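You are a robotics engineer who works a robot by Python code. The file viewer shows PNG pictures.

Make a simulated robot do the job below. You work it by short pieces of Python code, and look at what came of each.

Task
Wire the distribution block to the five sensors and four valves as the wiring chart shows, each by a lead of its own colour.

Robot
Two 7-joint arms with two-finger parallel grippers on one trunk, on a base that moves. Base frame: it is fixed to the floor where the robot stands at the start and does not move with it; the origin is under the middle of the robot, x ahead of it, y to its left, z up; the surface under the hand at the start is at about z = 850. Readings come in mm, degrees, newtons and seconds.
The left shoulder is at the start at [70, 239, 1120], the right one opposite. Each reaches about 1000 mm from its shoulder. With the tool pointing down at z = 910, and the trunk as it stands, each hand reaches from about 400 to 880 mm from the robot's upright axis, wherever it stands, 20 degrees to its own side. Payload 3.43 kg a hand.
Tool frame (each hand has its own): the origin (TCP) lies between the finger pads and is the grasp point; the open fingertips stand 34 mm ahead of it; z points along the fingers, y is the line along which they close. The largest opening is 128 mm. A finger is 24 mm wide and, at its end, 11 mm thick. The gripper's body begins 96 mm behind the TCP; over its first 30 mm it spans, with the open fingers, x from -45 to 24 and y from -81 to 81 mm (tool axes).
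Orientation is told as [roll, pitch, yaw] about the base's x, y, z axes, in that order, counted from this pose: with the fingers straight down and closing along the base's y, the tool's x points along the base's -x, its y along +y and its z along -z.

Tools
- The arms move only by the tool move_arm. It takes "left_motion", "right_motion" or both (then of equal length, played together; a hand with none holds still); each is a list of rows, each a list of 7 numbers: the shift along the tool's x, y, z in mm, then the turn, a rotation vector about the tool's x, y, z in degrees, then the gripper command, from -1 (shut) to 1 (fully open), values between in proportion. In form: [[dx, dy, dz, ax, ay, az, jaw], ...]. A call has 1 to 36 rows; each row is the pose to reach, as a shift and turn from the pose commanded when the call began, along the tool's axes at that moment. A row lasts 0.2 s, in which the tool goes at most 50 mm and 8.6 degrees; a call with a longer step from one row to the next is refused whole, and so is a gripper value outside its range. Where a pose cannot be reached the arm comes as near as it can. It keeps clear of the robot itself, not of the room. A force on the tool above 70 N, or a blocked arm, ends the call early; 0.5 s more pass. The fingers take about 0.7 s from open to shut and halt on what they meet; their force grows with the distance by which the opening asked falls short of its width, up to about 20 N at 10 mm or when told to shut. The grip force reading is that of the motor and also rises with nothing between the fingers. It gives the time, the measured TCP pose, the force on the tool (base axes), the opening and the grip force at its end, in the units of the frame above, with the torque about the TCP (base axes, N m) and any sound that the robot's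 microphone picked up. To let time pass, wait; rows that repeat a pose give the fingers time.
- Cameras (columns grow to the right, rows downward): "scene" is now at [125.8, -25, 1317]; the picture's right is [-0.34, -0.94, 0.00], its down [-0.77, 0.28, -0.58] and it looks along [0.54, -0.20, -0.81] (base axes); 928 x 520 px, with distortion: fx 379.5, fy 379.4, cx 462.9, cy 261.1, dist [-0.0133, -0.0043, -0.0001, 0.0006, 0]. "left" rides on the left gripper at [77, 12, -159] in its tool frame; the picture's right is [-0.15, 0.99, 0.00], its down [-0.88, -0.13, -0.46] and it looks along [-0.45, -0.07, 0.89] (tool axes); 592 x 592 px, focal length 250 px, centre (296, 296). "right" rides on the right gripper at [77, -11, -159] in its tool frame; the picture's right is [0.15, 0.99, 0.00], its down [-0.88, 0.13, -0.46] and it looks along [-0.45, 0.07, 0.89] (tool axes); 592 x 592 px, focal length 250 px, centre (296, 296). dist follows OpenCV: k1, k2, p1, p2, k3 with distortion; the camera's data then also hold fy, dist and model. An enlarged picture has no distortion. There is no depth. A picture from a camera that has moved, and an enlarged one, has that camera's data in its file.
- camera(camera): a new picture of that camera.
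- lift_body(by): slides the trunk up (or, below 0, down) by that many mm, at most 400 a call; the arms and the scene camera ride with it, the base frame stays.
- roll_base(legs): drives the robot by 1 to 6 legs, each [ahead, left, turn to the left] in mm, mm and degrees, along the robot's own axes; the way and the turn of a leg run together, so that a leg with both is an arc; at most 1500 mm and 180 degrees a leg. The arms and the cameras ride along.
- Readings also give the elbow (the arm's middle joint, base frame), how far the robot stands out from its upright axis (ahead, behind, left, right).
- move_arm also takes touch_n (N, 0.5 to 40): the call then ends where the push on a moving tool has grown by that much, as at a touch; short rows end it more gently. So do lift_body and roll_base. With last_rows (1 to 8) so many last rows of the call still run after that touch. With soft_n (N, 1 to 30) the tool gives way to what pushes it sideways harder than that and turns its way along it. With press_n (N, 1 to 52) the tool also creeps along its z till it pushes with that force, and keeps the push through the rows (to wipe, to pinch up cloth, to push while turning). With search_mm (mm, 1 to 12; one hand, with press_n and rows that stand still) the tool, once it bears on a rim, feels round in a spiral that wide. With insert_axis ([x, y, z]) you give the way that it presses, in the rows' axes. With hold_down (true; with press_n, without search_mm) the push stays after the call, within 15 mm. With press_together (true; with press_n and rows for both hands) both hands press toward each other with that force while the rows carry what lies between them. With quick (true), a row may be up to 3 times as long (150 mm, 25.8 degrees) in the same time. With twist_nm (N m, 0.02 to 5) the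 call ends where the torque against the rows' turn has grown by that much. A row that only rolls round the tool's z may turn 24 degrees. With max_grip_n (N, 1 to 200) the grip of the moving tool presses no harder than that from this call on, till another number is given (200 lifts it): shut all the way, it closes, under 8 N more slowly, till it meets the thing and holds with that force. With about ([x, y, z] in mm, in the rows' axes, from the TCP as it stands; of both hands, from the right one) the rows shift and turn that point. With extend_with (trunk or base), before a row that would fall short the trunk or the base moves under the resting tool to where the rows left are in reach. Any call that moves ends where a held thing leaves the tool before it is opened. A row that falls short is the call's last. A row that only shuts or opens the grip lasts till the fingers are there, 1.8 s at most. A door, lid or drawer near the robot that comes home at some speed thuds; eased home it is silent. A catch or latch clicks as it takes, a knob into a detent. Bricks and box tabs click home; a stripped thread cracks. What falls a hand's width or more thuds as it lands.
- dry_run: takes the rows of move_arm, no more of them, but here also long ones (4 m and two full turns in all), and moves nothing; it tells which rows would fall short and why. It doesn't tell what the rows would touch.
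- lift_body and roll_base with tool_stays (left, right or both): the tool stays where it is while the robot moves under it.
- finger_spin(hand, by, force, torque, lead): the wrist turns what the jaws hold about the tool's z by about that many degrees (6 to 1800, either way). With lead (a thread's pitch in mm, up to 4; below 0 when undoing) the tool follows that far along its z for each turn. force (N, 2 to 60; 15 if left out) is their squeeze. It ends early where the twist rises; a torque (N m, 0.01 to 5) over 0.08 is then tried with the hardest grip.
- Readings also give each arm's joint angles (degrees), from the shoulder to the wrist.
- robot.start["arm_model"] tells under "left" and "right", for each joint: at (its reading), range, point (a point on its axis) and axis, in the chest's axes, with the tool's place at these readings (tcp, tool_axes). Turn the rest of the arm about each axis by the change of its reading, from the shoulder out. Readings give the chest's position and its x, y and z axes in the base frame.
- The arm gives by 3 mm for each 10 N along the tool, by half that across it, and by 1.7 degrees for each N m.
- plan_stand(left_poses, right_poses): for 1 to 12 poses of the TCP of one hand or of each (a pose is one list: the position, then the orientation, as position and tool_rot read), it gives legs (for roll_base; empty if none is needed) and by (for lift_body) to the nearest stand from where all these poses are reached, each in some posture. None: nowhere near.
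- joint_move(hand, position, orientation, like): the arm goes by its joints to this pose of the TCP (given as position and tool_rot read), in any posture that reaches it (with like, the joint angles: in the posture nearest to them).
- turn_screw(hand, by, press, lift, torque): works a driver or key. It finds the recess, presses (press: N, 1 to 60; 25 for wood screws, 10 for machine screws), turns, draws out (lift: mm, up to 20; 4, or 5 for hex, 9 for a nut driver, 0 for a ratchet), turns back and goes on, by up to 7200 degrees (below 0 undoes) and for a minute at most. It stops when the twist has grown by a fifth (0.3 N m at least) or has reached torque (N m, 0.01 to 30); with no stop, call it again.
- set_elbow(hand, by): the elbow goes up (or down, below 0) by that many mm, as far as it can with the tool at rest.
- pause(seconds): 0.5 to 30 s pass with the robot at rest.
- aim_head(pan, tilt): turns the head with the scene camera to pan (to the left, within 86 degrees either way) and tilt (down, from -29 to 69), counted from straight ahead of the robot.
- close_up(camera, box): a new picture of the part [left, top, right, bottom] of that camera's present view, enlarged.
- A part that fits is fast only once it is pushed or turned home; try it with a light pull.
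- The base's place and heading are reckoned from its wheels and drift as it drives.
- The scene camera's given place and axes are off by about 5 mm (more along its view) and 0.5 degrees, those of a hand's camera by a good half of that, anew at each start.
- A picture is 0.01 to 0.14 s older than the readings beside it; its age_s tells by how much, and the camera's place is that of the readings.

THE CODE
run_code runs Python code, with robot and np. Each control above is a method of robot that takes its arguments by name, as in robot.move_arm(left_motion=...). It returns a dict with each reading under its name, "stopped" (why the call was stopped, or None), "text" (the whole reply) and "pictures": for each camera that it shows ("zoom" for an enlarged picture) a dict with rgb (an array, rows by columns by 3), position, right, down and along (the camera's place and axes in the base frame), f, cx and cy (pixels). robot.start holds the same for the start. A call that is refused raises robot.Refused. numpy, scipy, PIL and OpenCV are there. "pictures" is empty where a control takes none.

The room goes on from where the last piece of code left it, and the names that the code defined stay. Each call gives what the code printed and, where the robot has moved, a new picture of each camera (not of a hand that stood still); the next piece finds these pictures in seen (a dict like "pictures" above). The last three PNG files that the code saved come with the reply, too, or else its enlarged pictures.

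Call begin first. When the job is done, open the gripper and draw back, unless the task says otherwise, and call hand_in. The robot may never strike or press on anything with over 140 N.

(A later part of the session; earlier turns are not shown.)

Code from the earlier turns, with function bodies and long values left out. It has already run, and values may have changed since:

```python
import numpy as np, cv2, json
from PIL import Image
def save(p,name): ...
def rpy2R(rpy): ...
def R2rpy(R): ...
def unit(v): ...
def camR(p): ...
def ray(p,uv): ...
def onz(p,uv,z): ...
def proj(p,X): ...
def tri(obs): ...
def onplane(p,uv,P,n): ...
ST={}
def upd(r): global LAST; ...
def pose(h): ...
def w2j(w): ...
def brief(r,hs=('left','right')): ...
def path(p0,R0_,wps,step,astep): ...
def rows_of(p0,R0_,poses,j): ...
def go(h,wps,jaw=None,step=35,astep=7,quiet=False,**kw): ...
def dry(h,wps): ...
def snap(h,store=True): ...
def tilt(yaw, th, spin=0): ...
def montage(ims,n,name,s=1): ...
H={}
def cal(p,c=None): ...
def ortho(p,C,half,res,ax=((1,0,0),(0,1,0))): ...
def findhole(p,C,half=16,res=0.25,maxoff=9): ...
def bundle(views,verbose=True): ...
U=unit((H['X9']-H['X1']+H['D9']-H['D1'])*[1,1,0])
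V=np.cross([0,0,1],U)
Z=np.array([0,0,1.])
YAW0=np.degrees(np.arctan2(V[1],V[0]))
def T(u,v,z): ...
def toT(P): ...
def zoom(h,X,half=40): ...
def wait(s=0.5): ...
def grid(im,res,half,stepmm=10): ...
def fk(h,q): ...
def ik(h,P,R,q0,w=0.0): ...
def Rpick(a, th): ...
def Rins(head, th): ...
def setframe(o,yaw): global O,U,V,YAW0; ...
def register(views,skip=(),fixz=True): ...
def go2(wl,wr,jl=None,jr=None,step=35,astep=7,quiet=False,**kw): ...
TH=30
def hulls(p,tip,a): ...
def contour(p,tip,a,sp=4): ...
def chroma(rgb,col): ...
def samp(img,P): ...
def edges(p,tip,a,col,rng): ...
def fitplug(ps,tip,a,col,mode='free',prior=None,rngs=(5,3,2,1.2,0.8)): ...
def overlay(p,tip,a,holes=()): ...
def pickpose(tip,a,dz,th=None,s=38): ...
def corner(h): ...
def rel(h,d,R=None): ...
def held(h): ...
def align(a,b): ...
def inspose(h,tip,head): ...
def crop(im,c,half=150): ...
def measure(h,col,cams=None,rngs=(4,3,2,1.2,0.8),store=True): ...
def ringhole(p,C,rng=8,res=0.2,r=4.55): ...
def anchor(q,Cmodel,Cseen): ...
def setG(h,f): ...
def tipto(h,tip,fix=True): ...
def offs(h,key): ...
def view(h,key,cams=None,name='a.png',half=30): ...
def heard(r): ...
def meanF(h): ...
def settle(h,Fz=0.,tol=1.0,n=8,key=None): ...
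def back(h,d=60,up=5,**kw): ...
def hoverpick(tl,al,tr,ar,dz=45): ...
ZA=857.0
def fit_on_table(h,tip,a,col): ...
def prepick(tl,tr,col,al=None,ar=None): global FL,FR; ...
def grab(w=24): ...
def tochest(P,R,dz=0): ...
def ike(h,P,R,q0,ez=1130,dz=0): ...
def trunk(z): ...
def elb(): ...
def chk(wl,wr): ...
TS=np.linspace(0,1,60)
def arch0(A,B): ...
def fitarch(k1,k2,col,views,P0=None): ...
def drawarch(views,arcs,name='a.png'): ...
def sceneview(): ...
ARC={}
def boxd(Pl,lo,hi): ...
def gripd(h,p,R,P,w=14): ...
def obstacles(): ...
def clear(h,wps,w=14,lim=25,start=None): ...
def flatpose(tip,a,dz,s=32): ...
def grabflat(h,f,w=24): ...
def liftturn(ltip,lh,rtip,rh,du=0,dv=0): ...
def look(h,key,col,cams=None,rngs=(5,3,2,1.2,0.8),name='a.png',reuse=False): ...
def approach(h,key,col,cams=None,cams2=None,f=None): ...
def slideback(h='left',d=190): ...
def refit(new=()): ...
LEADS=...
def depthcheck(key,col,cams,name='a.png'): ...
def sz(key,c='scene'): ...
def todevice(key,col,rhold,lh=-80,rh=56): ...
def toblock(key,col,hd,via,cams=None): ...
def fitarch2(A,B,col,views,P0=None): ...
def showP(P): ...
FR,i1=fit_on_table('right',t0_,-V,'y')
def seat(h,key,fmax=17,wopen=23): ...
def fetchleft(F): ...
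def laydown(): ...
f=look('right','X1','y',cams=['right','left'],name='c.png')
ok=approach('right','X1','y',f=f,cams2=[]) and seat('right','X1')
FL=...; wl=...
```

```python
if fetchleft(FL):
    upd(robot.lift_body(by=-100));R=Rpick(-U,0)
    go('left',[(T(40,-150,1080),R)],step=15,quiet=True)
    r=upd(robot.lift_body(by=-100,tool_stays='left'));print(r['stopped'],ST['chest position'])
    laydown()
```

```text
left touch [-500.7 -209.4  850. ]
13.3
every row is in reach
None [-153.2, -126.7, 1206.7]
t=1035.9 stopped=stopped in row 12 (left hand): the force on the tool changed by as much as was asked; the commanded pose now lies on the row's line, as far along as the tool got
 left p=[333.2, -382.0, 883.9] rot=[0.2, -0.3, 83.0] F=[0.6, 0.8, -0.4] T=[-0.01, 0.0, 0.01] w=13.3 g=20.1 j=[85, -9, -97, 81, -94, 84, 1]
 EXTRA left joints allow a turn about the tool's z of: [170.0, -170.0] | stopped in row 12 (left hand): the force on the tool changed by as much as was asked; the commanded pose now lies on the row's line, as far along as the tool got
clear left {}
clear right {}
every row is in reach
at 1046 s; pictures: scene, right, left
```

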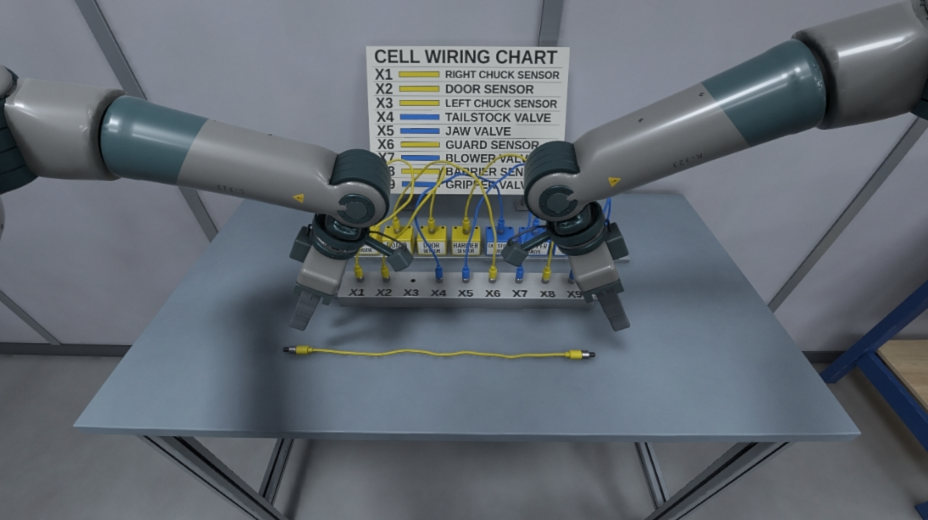

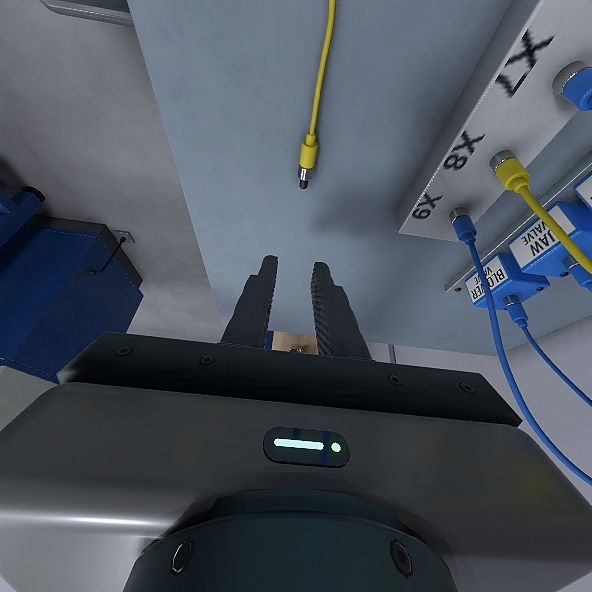

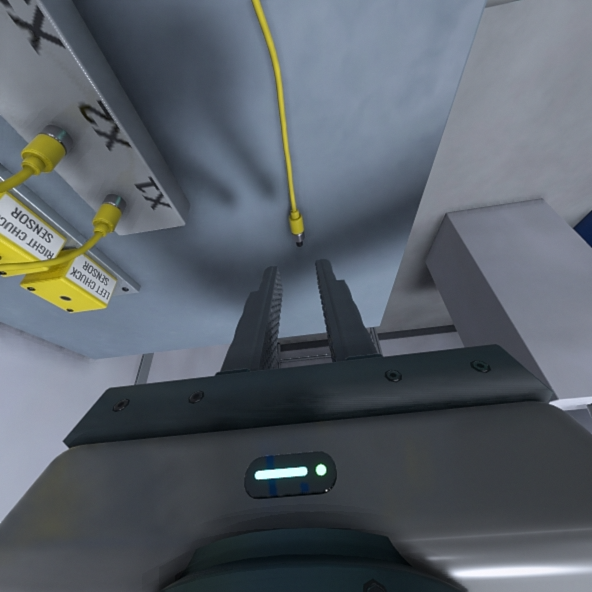

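```python
pl,pr_=cal(snap('left',False)),cal(snap('right',False))
tl=onz(pl,(299,244),ZA);tr=onz(pr_,(304,185),ZA);print(toT(tl),toT(tr))
prepick(tl,tr,'y')
Image.open('a.png').save('b.png')
f=None
if max(FL[2][0],FR[2][0])<0.3 and min(FL[2][1][0],FR[2][1][0])>80 and grab() and liftturn(T(-300,-90,1010),-65,T(-30,-105,1010),50,du=-70,dv=5):
    wl=[inspose('left',T(-340,40,990),-62),inspose('left',T(-320,112,945),-62),inspose('left',H['D1']+22*Z,-62)]
    wr=[inspose('right',T(-120,-100,1040),48),inspose('right',T(-160,-85,1050),50),inspose('right',T(-160,-85,1050),58)]
    clear('left',wl);clear('right',wr)
    if chk(wl,wr):
        go2(wl,wr,step=15);wait();f=look('left','D1','y')
```

```text
[-314.5 -143.2  857. ] [ 218.2 -148.3  857. ]
t=1047.9 stopped=None
 left p=[400.6, 66.8, 915.9] rot=[-0.1, -30.0, 82.2] F=[-0.2, 0.2, 0.1] T=[-0.02, 0.02, -0.02] w=29.2 g=0.2 j=[100, 32, -117, 116, -96, 97, -8]
 right p=[339.4, -360.9, 914.6] rot=[0.0, -29.9, -97.8] F=[-0.2, 0.4, -0.4] T=[0.02, 0.0, 0.01] w=29.3 g=0.1 j=[107, 16, -126, 111, -86, 86, -1]
 EXTRA left joints allow a turn about the tool's z of: [160.0, -180.0] | right joints allow a turn about the tool's z of: [170.0, -170.0]
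left table plug [-316.2 -145.8  857. ] dir 179.1 (0.07, [97]) 0.99
right table plug [ 222.4 -147.4  857. ] dir 0.0 (0.15, [97]) 0.92
left touch [-276.  -146.6  850.2]
right touch [ 183.8 -147.9  849.5]
widths 13.4 13.5
clear left {}
clear right {}
elbows [-657.5 -497.7 1207.3] [ 489.3 -251.3 1194.6]
clear left {}
clear right {}
t=1068.7 stopped=None
 left p=[655.4, 90.9, 974.4] rot=[0.2, 59.5, 110.5] F=[-0.5, 0.0, -0.4] T=[0.03, 0.03, -0.02] w=13.4 g=20.3 j=[78, 52, -88, 68, -37, 47, -74]
 right p=[425.8, -67.0, 1096.1] rot=[0.4, 59.7, -129.1] F=[-0.4, 0.7, -1.0] T=[-0.01, 0.0, 0.01] w=13.5 g=19.3 j=[92, 24, -92, 122, -140, 48, 62]
 EXTRA left joints allow a turn about the tool's z of: [110.0, -280.0] | right joints allow a turn about the tool's z of: [170.0, -280.0]
left D1 [('left', [-1.3, -1.1], 0.99), ('right', [-3.9, 1.2], 0.95), ('scene', [-1.9, 9.4], 1.0)] 
   off uvz [-0.2 -1.3 20.2] tilt uv [-1.  -0.6] (0.17, [83, 85, 75]) in tool [-24.9  -0.9  48.5]
at 1069 s; pictures: scene, right, left, b.png, a.png
```

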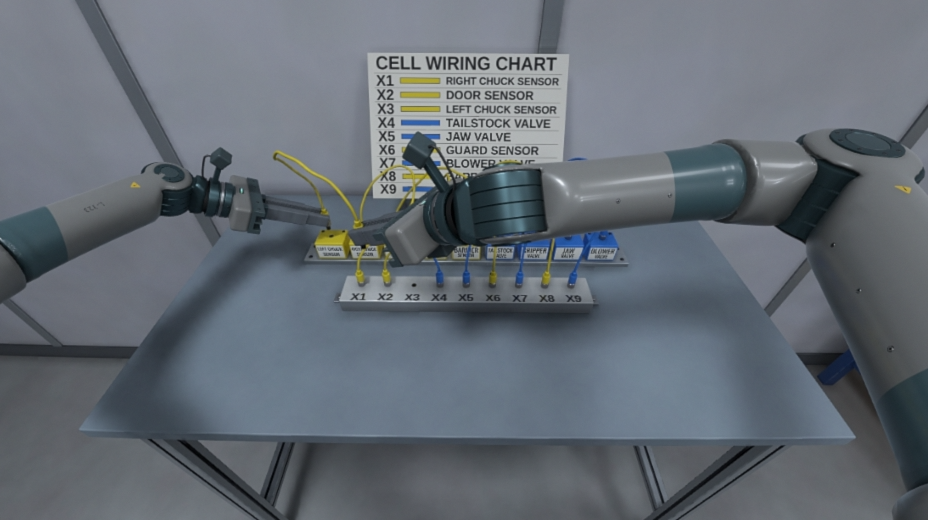

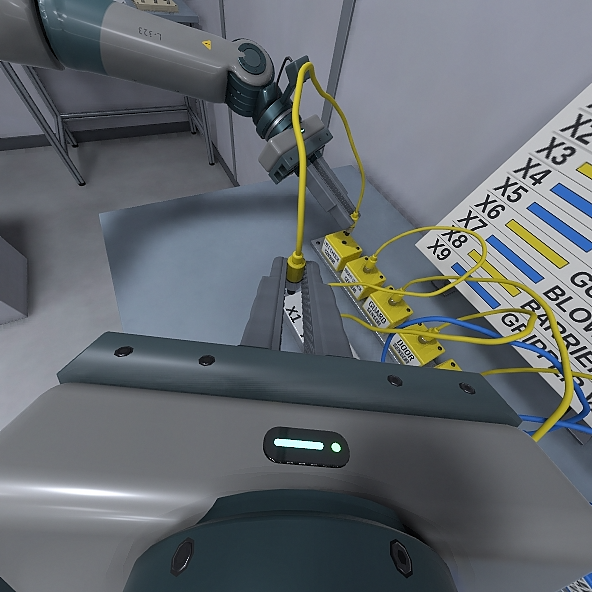

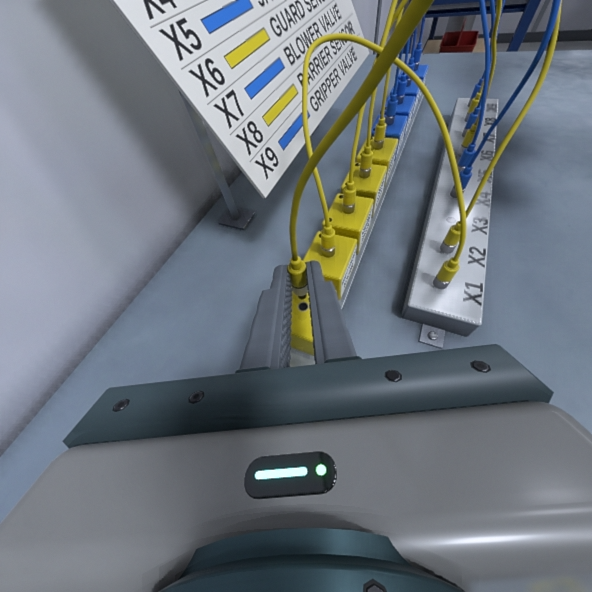

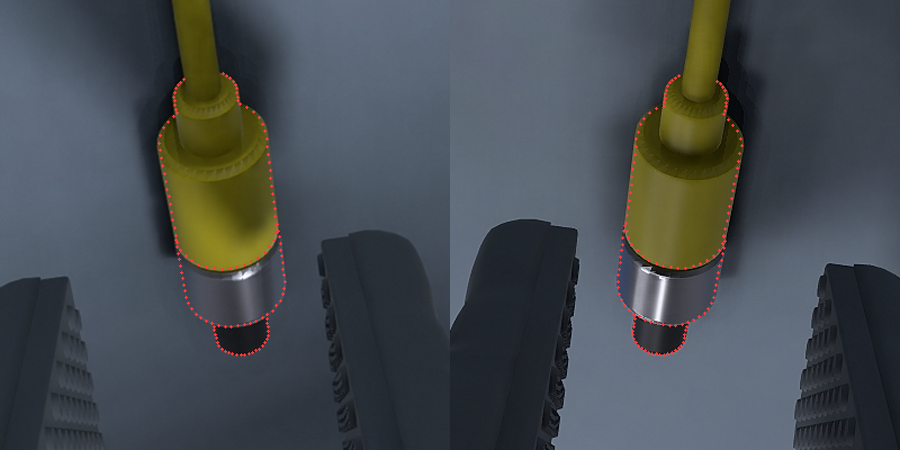

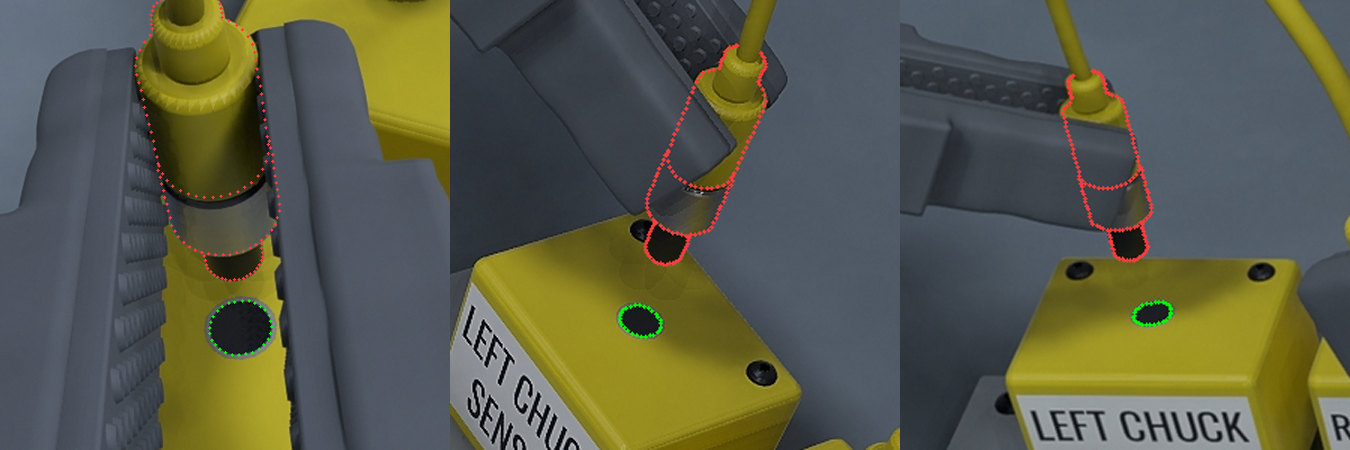

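```python
ok=approach('left','D1','y',f=f) and seat('left','D1')
print(ok)
view('left','D1',name='b.png')
if ok:
    slideback(d=90)
    wl=[(T(-440,0,1000),Rins(YAW0-58,TH)),(T(-380,-80,990),Rins(YAW0-52,TH))]
    print(dry('left',wl));go('left',wl,step=15,astep=5,quiet=True)
    wr=[inspose('right',T(-100,-75,1000),20)];clear('right',wr);print(dry('right',wr))
    go('right',wr,step=12,astep=5,quiet=True);trunk(1125)
    wr=[inspose('right',T(-95,-50,920),16),inspose('right',H['X3']+22*Z,16)];clear('right',wr);t=dry('right',wr);print(t)
    if 'every row' in t:
        go('right',wr,step=8,touch_n=5);wait();elb()
        f=look('right','X3','y',cams=['right','left'],name='c.png')
```

```text
left D1 [('right', [-3.8, 1.1], 0.75), ('scene', [-1.7, 9.1], 0.86)] 
   off uvz [ 0.6 -0.4  5.4] tilt uv [ 0.6 -0.7] (0.07, [75, 72]) in tool [-24.9   0.3  47.3]
 depth [ 0.7 -1.4 -8.1]
   [  0.   -1.1 -12. ] [-0.2, -0.7, 9.5] ['heard: snap']
 settle left F [ 0.3 -0.8 -1. ] off [  0.2  -1.1 -12. ] 2
  pull [ 1.3 -0.1 -4.3] [  0.   -1.2 -12.1]
 settle left F [-0.7  0.5  8.1] off [  0.4  -0.3 -12.1] 1
 settle left F [ 1.3 -0.5  2.1] off [  0.4  -0.3 -12. ] 1
True
every row is in reach
clear right {}
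every row is in reach
trunk None [-153.4, -121.7, 1121.1]
clear right {('L4', 'fing'): (22, 0.9)}
every row is in reach
t=1106.7 stopped=None
 right p=[492.6, -114.2, 950.4] rot=[0.0, 60.0, -171.3] F=[0.3, -0.7, 0.5] T=[-0.01, 0.01, -0.02] w=13.4 g=20.2 j=[83, 13, -91, 117, -158, 88, 89]
 EXTRA right joints allow a turn about the tool's z of: [100.0, -330.0]
elbows [-664.6 -524.6 1120.9] [ 296.7 -177.  1072.4]
right X3 [('right', [-0.1, 2.5], 0.97), ('left', [-5.3, -0.4], 0.99)] 
   off uvz [-0.5 -1.6 22.7] tilt uv [-0.1 -1. ] (0.1, [88, 83]) in tool [-25.5  -0.1  46.7]
at 1107 s; pictures: scene, right, left, a.png, b.png, c.png
```

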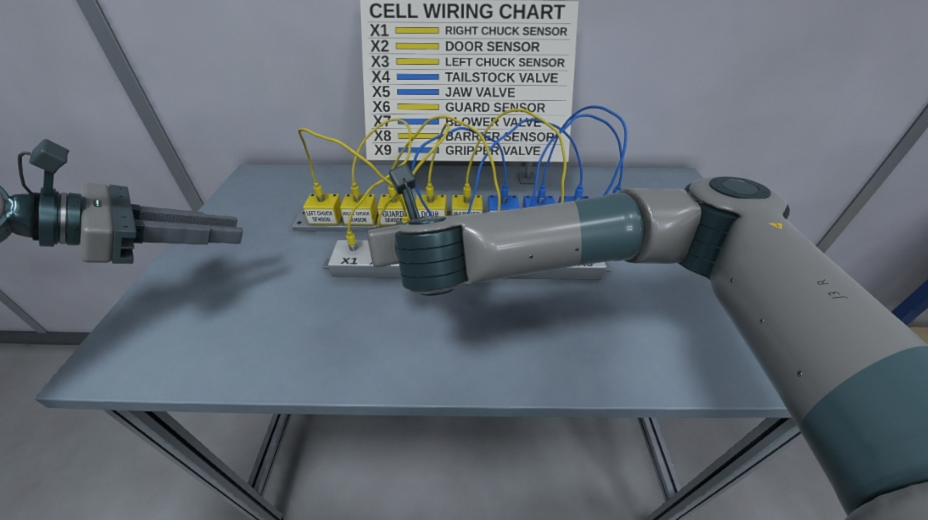

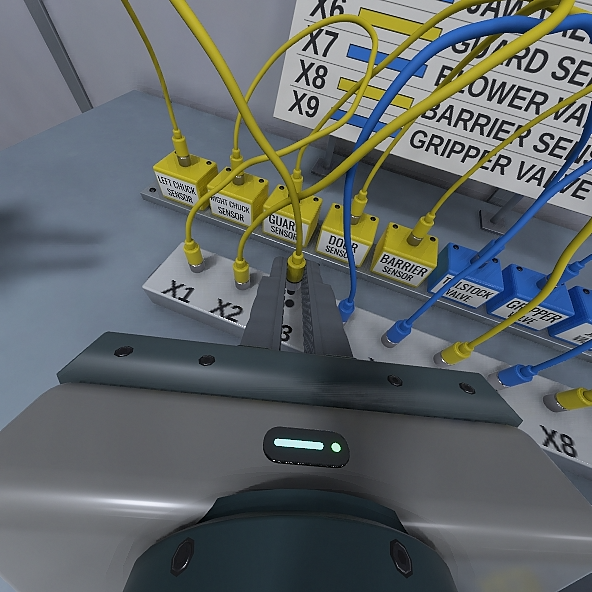

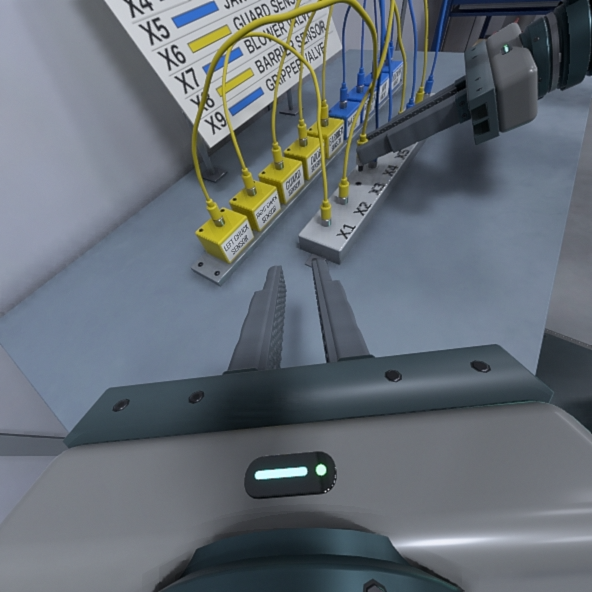

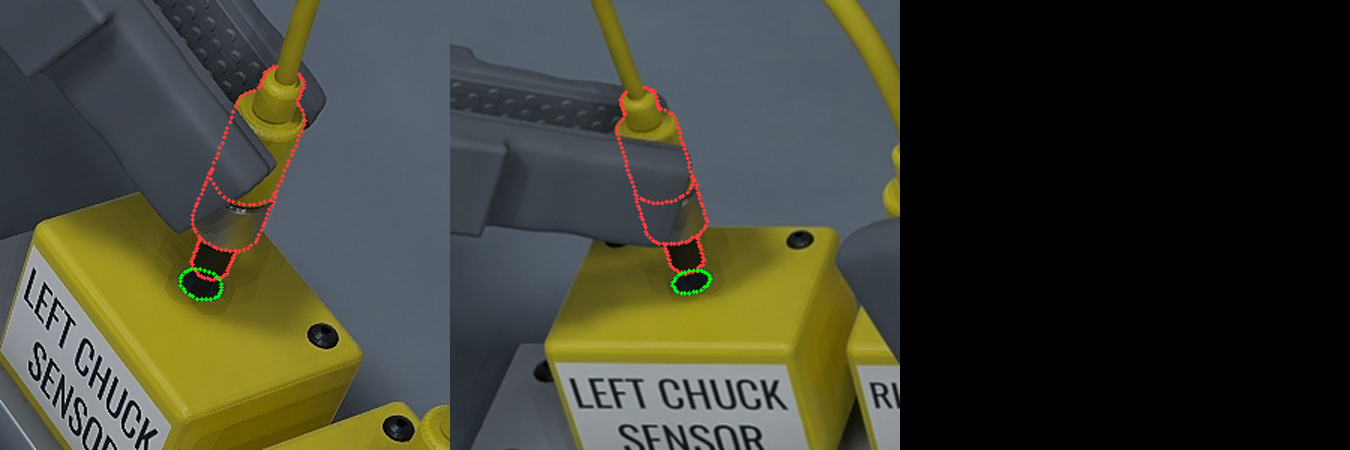

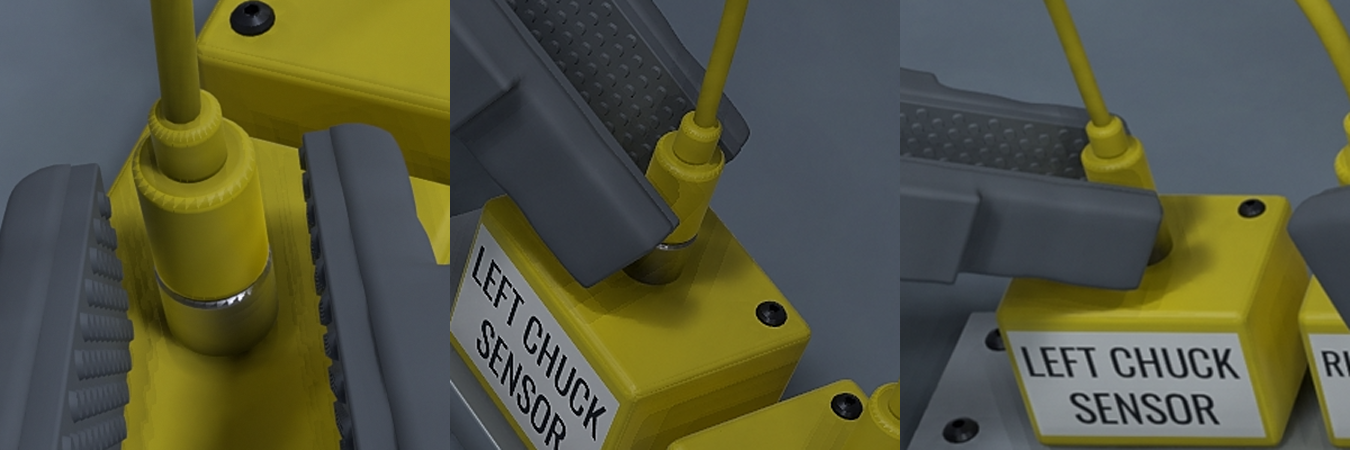

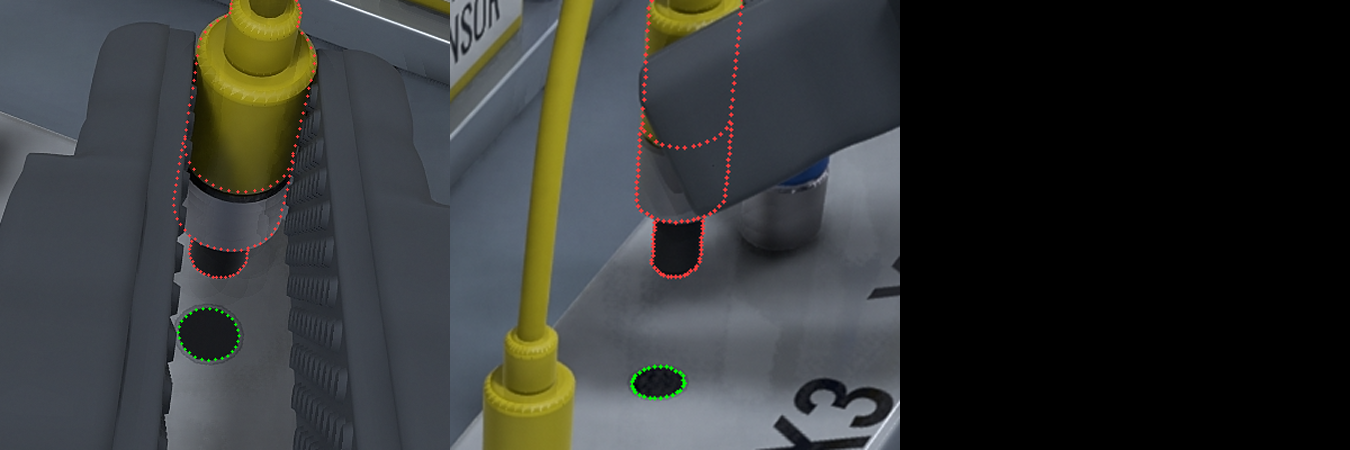

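```python
ok=approach('right','X3','y',f=f,cams2=[]) and seat('right','X3')
print(ok)
view('right','X3',cams=['right','left'],name='c.png')
if ok:
    back('right',55,20)
    wr=[(T(-60,-105,1010),Rins(YAW0+35,TH)),(T(120,-125,1020),Rins(YAW0+50,TH)),(T(370,-110,1020),Rins(YAW0+50,TH))];clear('right',wr,24);t=dry('right',wr);print(t)
    go('right',wr,step=20,astep=5,quiet=True);wait(2)
    z1=zoom('scene',T(-150,60,905),62);z2=zoom('scene',T(150,60,905),62)
    save(z1,'a.png');save(z2,'b.png')
```

```text
depth [ 0.1  1.2 -4.1]
   [ -0.6   0.1 -10. ] [0.1, 0.6, 9.2] ['heard: snap']
 settle right F [-0.5 -0.3 -1.8] off [ -1.9  -0.2 -10. ] 2
  pull [ 0.2  0.1 -2.4] [ -1.8  -0.1 -10. ]
 settle right F [-1.  -0.5  7. ] off [ -1.8  -0.1 -10. ] 1
 settle right F [-0.3  0.4  2.6] off [ -1.7  -0.  -10. ] 1
True
clear right {}
every row is in reach
at 1136 s; pictures: scene, right, c.png, a.png, b.png
```

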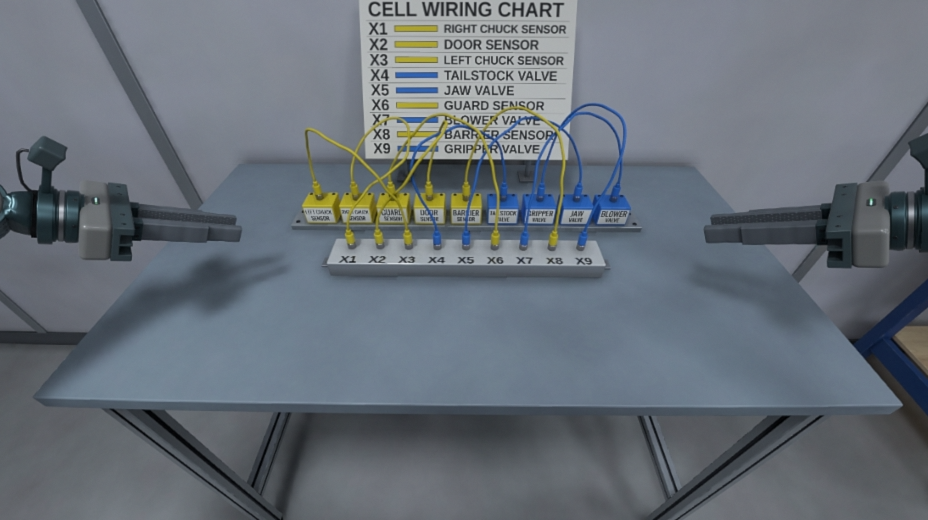

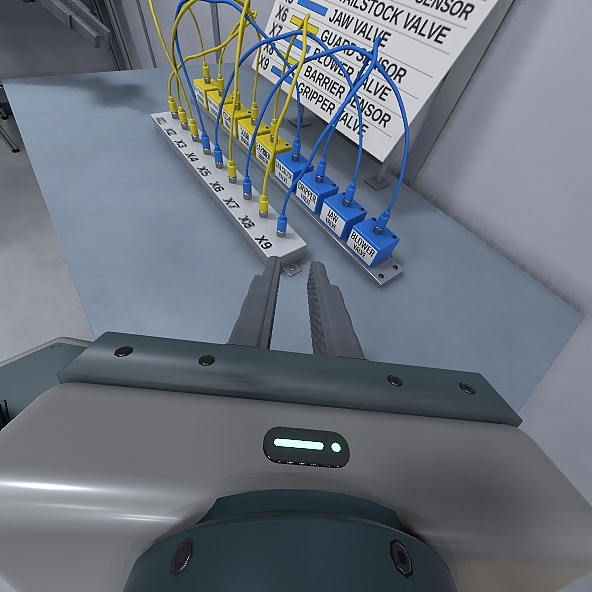

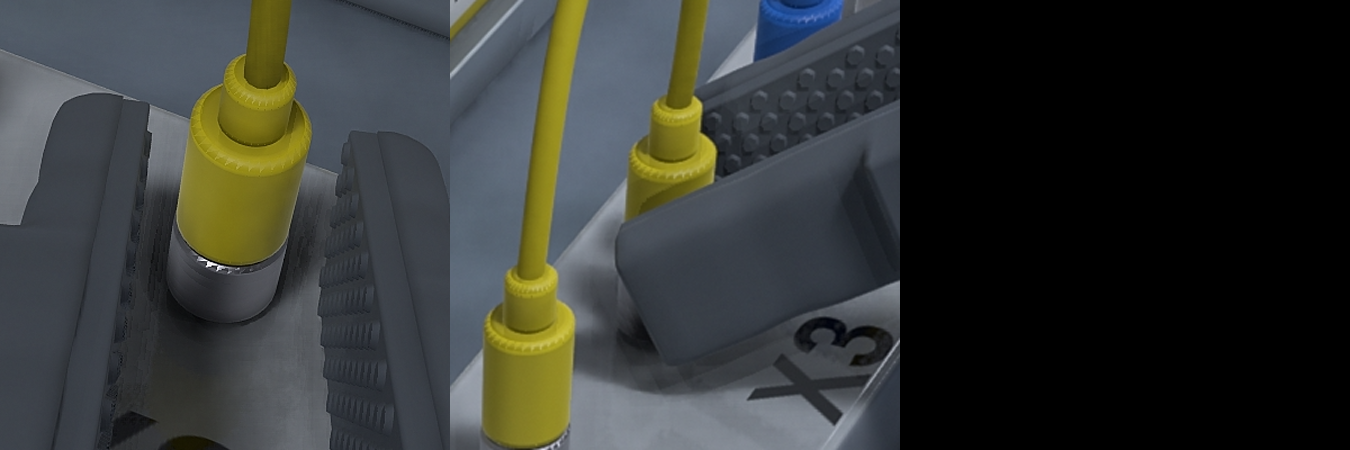

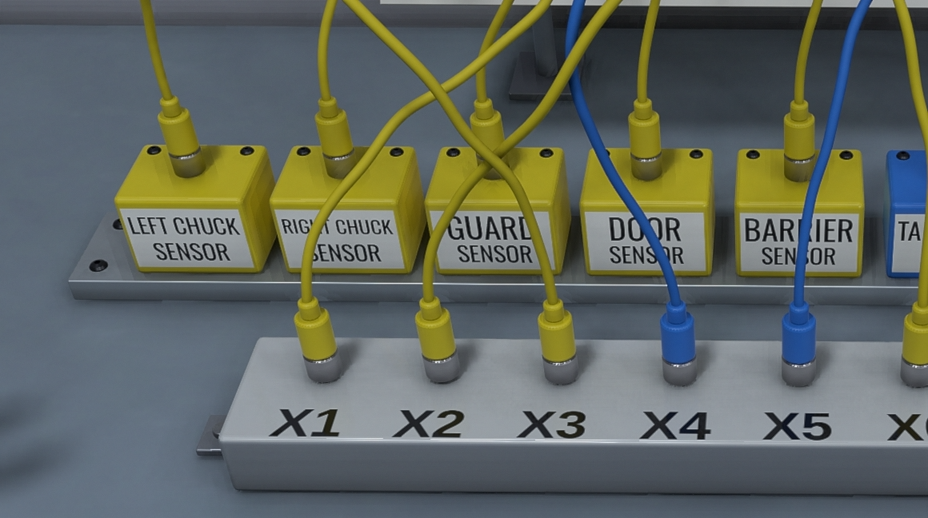

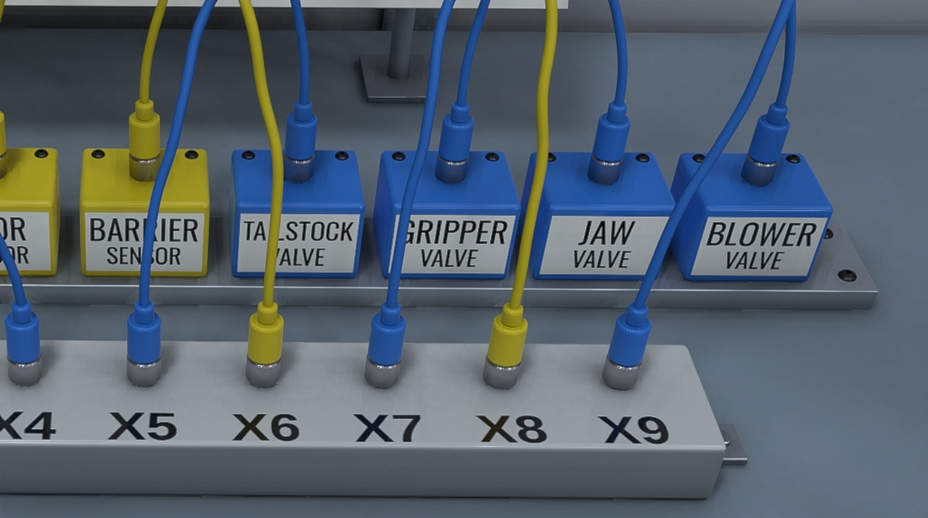

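```python
wl=(T(-420,-130,1070),pose('left')[1]);wr=(T(420,-130,1070),pose('right')[1])
if chk(wl,wr): go2(wl,wr,jl=1,jr=1,step=20)
r=wait(8);print(heard(r),r['left_force'],r['right_force'])
for row in'XD':
    out=[]
    for i in range(1,10):
        k='%s%d'%(row,i);col=[c for a,b,c in LEADS.values() if k in(a,b)][0]
        q=zoom('scene',H[k]+20*Z,44);q=anchor(q,np.zeros(3),3*U+5*V)
        f=fitplug([q],H[k]-12*Z,-Z,col,rngs=(4,3,2,1.2),prior=lambda t,b:[((t-H[k])@V)*5,(b@U)*100,(b@V)*100])
        out.append(round(float((f[0]-H[k])[2]),1))
    print(row,out)
z=robot.close_up(camera='scene',box=[270,0,670,290]);save(z['pictures']['zoom'],'a.png')
```

```text
t=1138.6 stopped=None
 left p=[433.3, 220.5, 1068.3] rot=[0.0, 59.7, 120.2] F=[-0.3, 0.1, 0.0] T=[-0.03, 0.01, -0.01] w=127.5 g=0.1 j=[91, 91, -80, 112, -51, 50, -41]
 right p=[323.6, -611.2, 1069.7] rot=[-0.2, 60.1, -138.1] F=[-1.4, -0.3, -0.2] T=[-0.01, 0.01, -0.01] w=128.0 g=0.0 j=[98, 93, -87, 113, -53, 49, -38]
 EXTRA left joints allow a turn about the tool's z of: [130.0, -210.0] | right joints allow a turn about the tool's z of: [210.0, -130.0]
[] [0.7, 0.0, 0.1] [0.4, 0.4, -0.6]
X [-9.9, -9.5, -10.5, -11.4, -11.4, -11.6, -11.9, -14.9, -12.7]
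D [-8.7, -8.9, -9.2, -9.4, -9.9, -10.2, -11.3, -10.8, -11.9]
at 1147 s; pictures: scene, right, left, a.png
```

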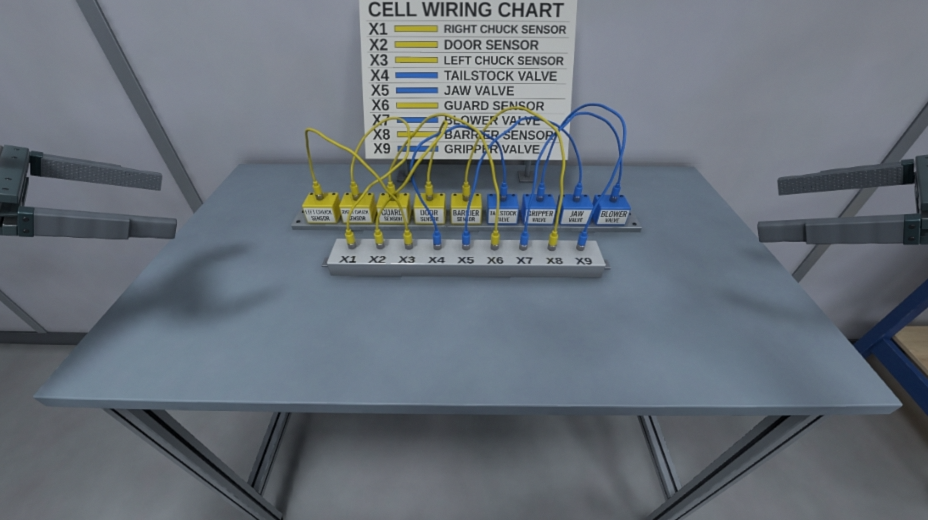

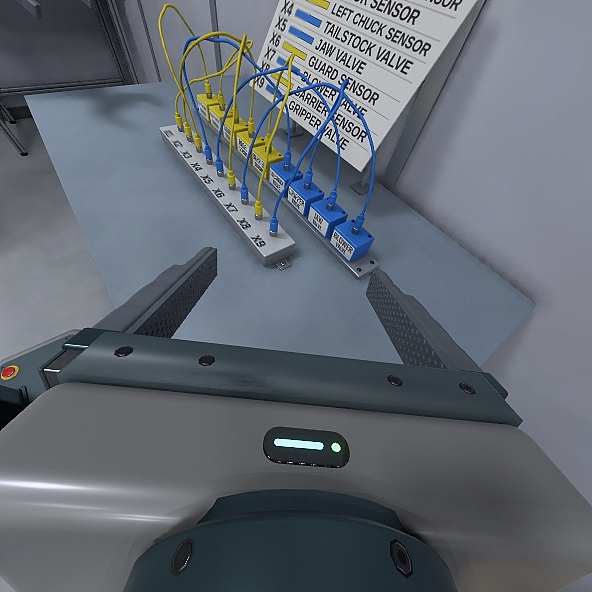

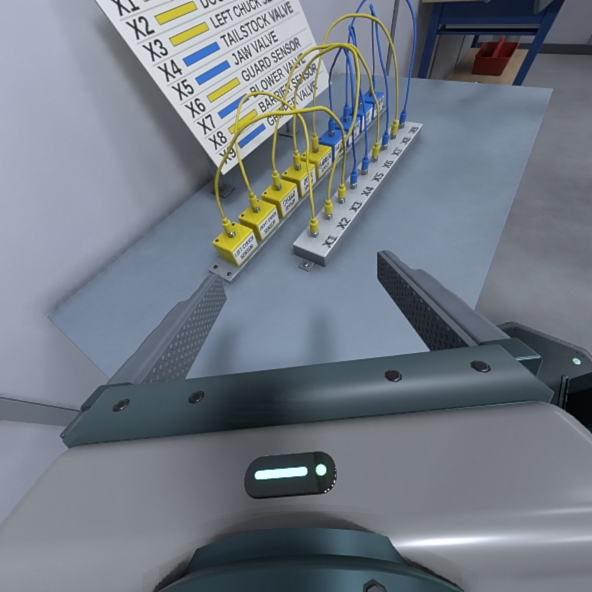

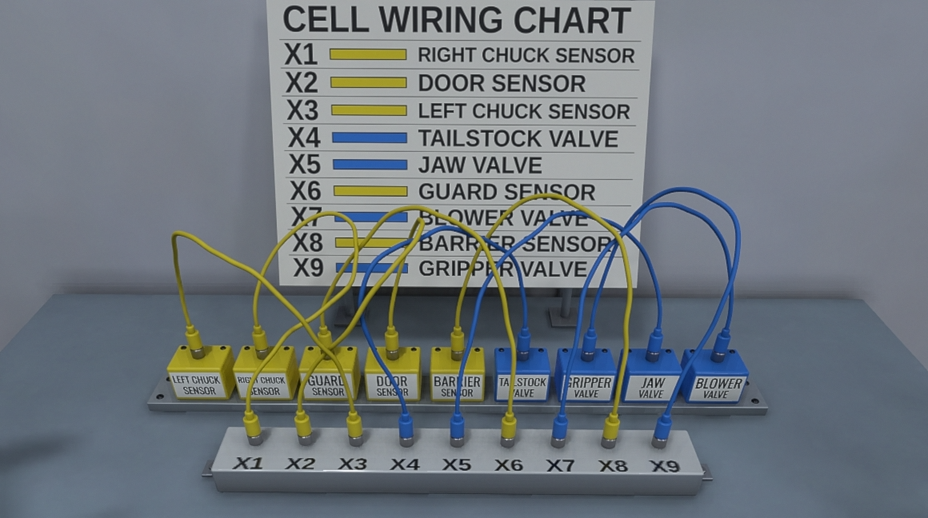

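Request:
hand_in()

```text
Handed in.
```

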